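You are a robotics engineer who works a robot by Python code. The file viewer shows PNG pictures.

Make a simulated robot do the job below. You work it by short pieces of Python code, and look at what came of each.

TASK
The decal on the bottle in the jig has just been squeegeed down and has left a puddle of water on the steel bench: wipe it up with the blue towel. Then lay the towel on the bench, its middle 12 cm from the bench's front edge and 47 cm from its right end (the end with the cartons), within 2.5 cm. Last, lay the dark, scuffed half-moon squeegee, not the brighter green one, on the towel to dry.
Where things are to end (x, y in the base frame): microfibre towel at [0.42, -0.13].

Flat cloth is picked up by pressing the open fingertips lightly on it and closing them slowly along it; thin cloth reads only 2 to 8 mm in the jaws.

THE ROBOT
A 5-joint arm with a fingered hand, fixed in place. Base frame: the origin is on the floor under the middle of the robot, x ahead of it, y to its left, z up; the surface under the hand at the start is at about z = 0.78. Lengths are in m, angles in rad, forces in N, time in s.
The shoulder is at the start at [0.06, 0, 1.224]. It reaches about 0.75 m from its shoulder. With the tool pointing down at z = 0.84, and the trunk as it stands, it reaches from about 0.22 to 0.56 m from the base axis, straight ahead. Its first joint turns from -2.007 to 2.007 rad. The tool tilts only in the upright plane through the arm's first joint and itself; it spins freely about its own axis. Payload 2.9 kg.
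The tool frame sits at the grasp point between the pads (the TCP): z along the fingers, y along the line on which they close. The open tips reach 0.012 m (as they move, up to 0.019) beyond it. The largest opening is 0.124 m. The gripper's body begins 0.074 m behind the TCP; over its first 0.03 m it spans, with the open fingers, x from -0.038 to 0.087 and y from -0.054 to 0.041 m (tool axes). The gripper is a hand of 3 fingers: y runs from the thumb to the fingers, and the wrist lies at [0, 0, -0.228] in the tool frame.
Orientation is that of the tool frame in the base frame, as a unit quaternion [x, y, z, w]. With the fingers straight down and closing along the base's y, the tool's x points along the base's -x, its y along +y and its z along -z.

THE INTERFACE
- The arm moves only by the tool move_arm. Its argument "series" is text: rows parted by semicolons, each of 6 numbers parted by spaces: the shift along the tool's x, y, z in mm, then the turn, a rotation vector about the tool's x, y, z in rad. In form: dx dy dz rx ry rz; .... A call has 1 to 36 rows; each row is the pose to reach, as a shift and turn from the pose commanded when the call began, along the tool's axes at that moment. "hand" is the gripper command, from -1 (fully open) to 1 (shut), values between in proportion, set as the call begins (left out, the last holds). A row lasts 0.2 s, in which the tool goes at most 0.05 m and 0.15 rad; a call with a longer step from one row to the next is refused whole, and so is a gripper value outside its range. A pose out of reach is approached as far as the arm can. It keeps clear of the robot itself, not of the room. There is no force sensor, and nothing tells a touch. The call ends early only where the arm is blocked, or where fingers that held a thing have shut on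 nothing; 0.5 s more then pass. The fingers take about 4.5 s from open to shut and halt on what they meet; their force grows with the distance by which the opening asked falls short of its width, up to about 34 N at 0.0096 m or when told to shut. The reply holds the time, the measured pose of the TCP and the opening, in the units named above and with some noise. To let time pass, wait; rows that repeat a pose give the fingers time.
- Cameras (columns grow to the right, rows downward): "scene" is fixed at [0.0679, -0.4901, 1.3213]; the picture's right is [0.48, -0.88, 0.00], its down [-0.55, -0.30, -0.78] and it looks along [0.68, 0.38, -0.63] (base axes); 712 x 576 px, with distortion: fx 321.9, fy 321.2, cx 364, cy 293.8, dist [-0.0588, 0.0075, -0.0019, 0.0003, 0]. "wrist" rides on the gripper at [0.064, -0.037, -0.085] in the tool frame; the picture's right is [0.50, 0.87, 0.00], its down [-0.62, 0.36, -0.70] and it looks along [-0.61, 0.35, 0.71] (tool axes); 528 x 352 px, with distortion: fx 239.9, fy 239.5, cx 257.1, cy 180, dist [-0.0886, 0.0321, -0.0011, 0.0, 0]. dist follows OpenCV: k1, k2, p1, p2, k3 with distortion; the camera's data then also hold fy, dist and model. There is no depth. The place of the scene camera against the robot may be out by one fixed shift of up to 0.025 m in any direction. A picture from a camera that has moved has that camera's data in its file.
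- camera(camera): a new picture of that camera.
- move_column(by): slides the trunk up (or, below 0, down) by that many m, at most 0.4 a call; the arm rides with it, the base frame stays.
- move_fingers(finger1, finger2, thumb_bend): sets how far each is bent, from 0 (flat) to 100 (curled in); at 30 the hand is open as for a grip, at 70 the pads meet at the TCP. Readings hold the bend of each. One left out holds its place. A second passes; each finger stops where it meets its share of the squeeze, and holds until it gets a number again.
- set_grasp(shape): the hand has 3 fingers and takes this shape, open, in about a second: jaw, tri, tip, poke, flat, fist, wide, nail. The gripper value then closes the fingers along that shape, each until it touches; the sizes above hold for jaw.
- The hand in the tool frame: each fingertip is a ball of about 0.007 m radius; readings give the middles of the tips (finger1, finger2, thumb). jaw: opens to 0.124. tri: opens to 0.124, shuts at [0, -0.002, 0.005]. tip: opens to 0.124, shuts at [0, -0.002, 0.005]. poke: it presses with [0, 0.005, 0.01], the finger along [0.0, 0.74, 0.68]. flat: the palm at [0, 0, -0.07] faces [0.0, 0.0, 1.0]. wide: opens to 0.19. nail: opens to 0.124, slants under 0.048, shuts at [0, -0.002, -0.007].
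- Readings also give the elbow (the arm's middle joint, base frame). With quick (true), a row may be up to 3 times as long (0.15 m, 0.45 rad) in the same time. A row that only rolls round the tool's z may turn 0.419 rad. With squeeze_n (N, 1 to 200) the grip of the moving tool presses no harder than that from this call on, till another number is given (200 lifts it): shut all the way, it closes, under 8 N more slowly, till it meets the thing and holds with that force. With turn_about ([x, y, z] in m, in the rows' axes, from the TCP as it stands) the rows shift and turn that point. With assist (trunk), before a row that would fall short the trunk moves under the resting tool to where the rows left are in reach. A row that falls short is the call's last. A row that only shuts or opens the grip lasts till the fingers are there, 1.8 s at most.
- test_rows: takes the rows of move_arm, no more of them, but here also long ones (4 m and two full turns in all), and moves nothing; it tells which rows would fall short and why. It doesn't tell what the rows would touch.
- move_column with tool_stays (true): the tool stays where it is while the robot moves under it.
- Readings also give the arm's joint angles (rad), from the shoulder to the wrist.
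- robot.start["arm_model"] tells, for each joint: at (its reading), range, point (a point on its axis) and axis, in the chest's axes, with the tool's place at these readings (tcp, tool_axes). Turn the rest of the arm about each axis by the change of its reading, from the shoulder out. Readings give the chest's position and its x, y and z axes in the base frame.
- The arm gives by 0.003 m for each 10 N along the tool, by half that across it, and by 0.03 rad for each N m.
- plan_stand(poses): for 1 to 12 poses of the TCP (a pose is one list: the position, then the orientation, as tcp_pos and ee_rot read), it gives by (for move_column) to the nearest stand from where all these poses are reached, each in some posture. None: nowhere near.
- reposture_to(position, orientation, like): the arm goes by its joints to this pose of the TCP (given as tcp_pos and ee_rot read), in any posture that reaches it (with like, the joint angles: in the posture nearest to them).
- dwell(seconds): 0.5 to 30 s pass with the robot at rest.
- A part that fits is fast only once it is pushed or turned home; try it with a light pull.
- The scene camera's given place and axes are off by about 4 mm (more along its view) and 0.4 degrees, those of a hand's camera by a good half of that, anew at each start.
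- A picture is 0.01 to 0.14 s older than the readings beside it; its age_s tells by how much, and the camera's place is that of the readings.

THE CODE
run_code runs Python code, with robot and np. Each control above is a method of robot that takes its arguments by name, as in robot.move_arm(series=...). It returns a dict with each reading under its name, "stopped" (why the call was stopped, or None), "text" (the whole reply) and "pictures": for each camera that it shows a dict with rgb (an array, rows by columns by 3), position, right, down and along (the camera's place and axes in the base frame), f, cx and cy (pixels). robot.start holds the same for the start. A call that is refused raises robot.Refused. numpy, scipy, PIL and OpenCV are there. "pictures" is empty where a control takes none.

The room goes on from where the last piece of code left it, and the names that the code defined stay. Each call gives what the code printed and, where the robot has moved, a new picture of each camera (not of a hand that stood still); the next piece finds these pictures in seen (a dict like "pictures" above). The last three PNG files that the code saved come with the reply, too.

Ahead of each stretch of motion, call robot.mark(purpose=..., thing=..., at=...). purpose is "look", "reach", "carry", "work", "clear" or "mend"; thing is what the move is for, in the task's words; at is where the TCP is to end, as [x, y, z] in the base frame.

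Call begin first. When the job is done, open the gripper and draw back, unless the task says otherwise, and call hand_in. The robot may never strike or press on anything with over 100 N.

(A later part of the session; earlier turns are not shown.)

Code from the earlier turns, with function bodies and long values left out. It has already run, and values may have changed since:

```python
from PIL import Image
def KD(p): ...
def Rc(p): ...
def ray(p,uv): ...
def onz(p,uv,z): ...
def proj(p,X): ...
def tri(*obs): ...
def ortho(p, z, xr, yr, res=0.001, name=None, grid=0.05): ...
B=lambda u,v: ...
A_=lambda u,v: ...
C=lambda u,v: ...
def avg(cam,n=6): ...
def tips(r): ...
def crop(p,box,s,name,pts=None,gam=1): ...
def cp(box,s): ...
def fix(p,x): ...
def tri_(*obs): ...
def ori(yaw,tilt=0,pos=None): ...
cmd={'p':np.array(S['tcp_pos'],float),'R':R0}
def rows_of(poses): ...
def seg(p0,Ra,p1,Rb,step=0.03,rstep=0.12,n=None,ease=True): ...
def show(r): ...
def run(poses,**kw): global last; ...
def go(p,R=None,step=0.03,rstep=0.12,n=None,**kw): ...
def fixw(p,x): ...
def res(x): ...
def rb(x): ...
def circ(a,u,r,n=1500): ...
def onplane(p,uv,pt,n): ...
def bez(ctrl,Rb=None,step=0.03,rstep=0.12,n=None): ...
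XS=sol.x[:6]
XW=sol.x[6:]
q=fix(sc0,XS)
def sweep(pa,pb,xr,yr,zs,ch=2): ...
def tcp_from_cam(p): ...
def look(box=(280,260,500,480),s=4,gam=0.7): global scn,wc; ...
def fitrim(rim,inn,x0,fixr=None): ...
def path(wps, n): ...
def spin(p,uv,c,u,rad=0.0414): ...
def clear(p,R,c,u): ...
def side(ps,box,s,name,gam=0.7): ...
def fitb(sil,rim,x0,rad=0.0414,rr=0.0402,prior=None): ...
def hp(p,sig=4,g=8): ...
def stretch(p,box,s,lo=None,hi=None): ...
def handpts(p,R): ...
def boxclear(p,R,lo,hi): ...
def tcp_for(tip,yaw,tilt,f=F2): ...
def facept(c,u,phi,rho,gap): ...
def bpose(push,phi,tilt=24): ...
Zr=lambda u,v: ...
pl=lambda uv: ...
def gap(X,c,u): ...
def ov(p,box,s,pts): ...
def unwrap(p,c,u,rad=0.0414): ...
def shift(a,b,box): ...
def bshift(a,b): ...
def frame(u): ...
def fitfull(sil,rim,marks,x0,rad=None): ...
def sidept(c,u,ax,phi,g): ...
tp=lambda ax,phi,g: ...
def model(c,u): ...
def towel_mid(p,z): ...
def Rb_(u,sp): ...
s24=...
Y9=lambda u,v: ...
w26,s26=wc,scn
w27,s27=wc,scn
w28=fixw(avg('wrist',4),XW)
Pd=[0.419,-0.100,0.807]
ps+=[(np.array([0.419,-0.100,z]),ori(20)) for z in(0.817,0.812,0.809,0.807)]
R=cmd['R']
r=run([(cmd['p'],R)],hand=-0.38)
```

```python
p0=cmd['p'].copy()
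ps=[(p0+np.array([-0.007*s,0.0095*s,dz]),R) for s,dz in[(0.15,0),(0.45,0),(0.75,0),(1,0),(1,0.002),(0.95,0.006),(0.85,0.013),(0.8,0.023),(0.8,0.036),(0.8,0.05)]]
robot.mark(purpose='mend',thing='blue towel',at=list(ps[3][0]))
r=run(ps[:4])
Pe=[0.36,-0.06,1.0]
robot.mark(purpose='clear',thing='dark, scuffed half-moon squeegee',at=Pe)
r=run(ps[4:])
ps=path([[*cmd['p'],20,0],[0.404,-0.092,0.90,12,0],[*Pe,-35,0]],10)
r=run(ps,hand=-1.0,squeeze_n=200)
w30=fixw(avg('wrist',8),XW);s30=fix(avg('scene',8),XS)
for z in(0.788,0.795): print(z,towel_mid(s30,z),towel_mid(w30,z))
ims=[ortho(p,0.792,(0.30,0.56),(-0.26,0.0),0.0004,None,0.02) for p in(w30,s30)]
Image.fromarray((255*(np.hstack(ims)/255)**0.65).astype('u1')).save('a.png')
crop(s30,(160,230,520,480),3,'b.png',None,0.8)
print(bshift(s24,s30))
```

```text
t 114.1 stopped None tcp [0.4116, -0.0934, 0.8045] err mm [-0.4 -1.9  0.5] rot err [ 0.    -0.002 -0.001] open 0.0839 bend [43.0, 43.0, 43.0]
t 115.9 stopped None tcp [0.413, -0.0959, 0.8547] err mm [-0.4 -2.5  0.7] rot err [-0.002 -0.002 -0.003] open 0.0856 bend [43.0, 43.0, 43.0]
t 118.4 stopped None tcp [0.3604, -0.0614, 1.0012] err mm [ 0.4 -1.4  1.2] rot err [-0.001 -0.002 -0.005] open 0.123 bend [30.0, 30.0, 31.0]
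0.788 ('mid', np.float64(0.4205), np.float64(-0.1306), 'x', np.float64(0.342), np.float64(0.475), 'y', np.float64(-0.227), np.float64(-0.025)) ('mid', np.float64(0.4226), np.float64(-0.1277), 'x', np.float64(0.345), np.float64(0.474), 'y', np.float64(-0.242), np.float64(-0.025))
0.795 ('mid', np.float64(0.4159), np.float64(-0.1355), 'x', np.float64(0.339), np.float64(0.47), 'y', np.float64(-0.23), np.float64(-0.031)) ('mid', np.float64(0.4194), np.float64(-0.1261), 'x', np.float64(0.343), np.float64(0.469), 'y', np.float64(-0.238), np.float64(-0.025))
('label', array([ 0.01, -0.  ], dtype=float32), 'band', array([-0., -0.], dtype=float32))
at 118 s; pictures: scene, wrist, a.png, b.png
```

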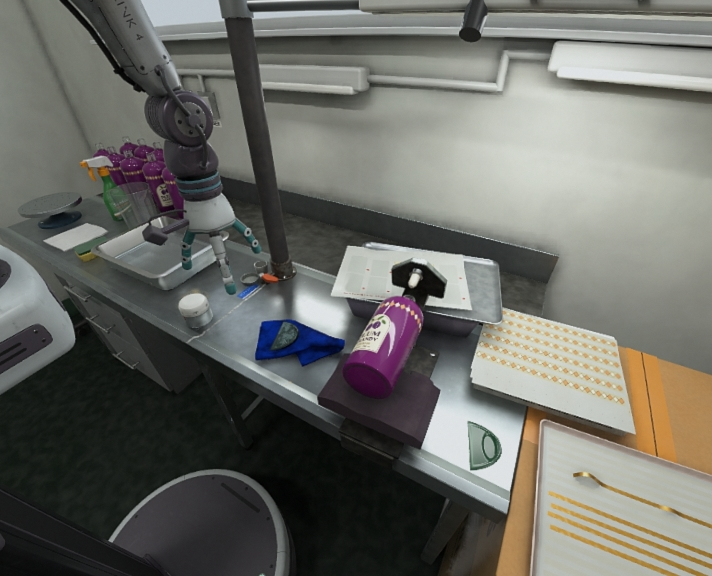

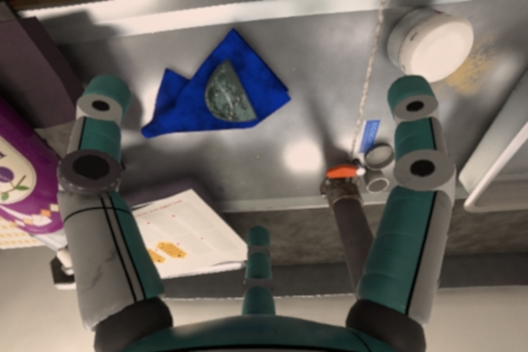

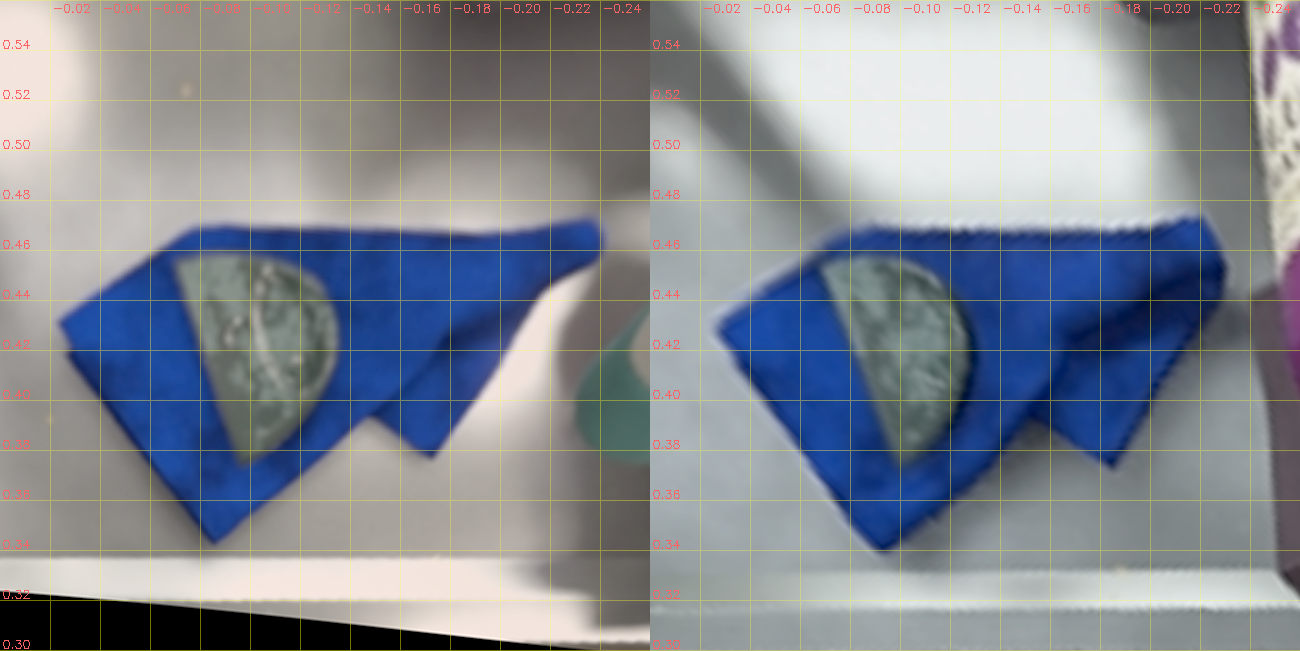

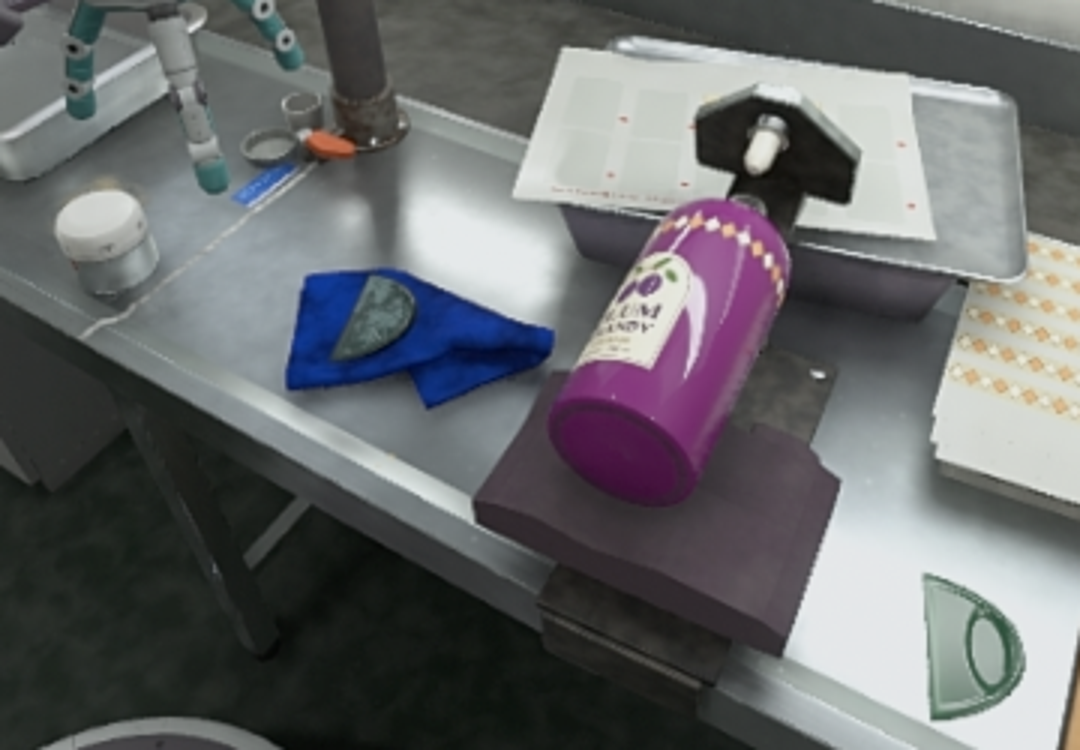

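```python
ims=[ortho(p,0.78,(0.30,0.56),(-0.16,0.10),0.0004,None,0.02) for p in(hp(w30,3,10),hp(s30,2,12))]
Image.fromarray(np.hstack(ims)).save('a.png')
d=np.abs(s30['rgb'].astype(int)-q['rgb'].astype(int));Image.fromarray(np.clip(d*4,0,255).astype('u1')).resize((1068,864)).save('b.png')
print('timer',shift(q,s30,(186,312,218,332)),'green',shift(q,s30,(460,415,510,475)),'sheet',shift(q,s30,(325,240,385,300)))
```

```text
timer [0.07 0.02] green [ 0. -0.] sheet [0.02 0.02]
at 118 s; pictures: a.png, b.png
```

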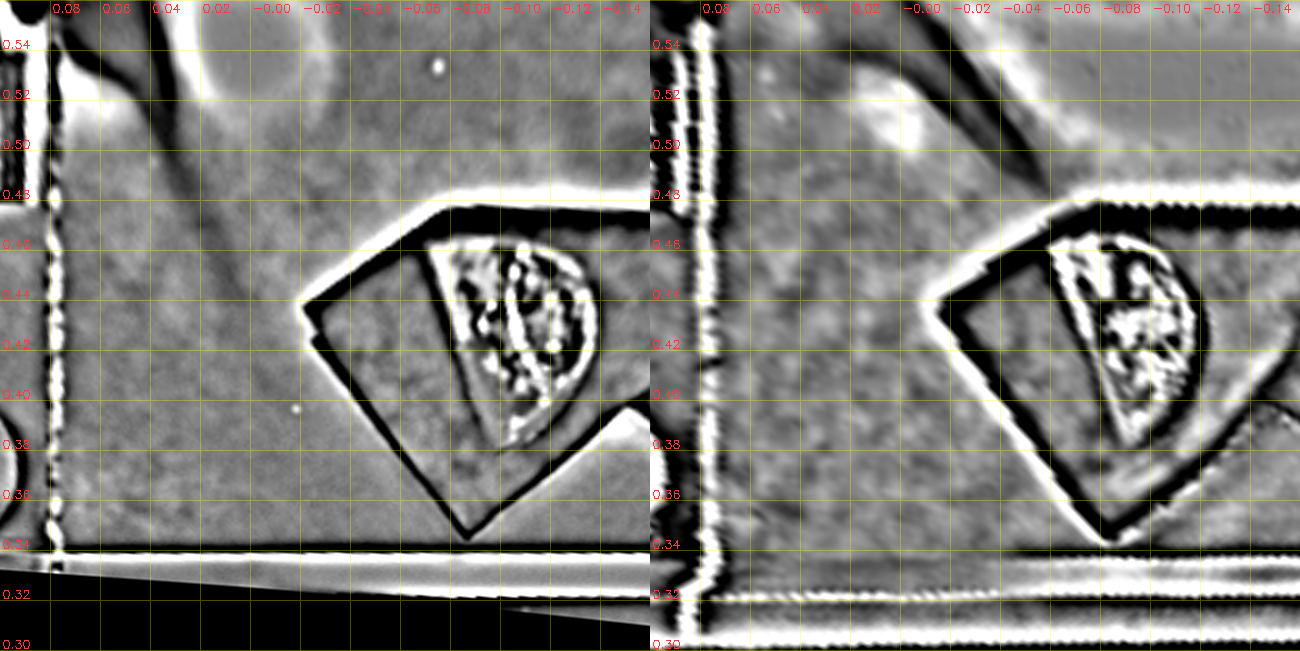

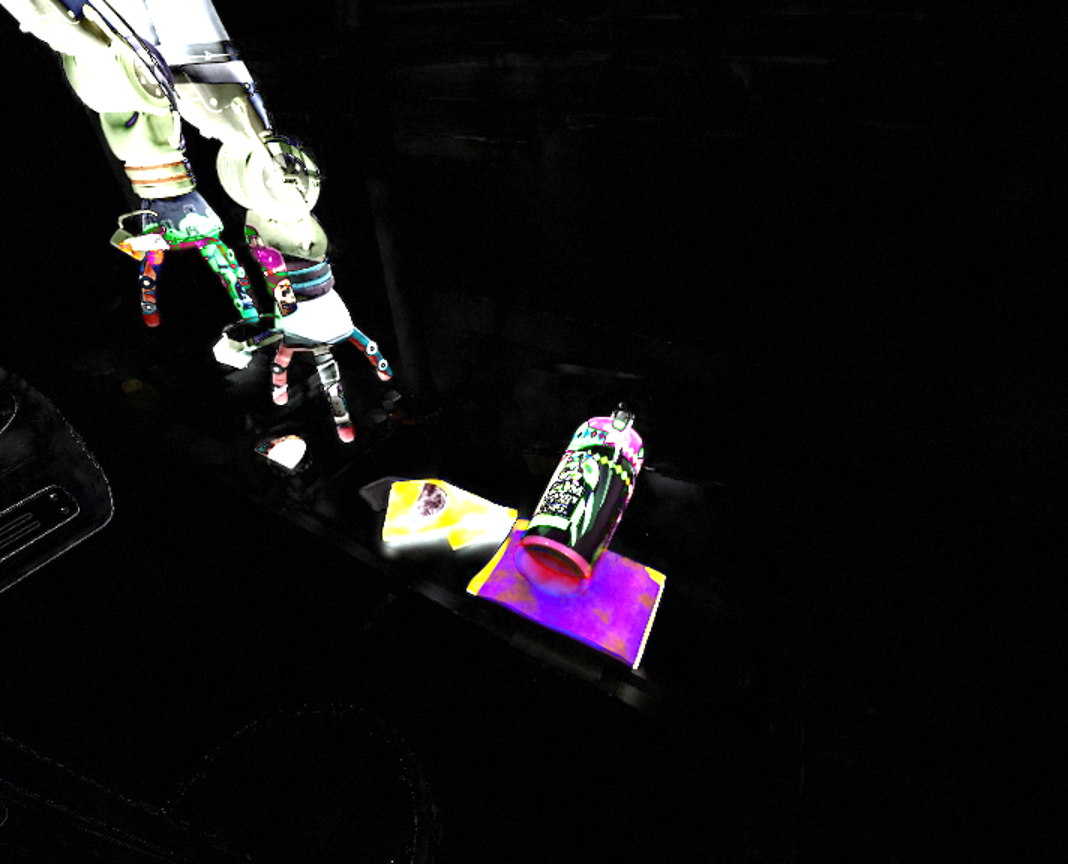

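Request:
hand_in()

```text
Handed in.
```

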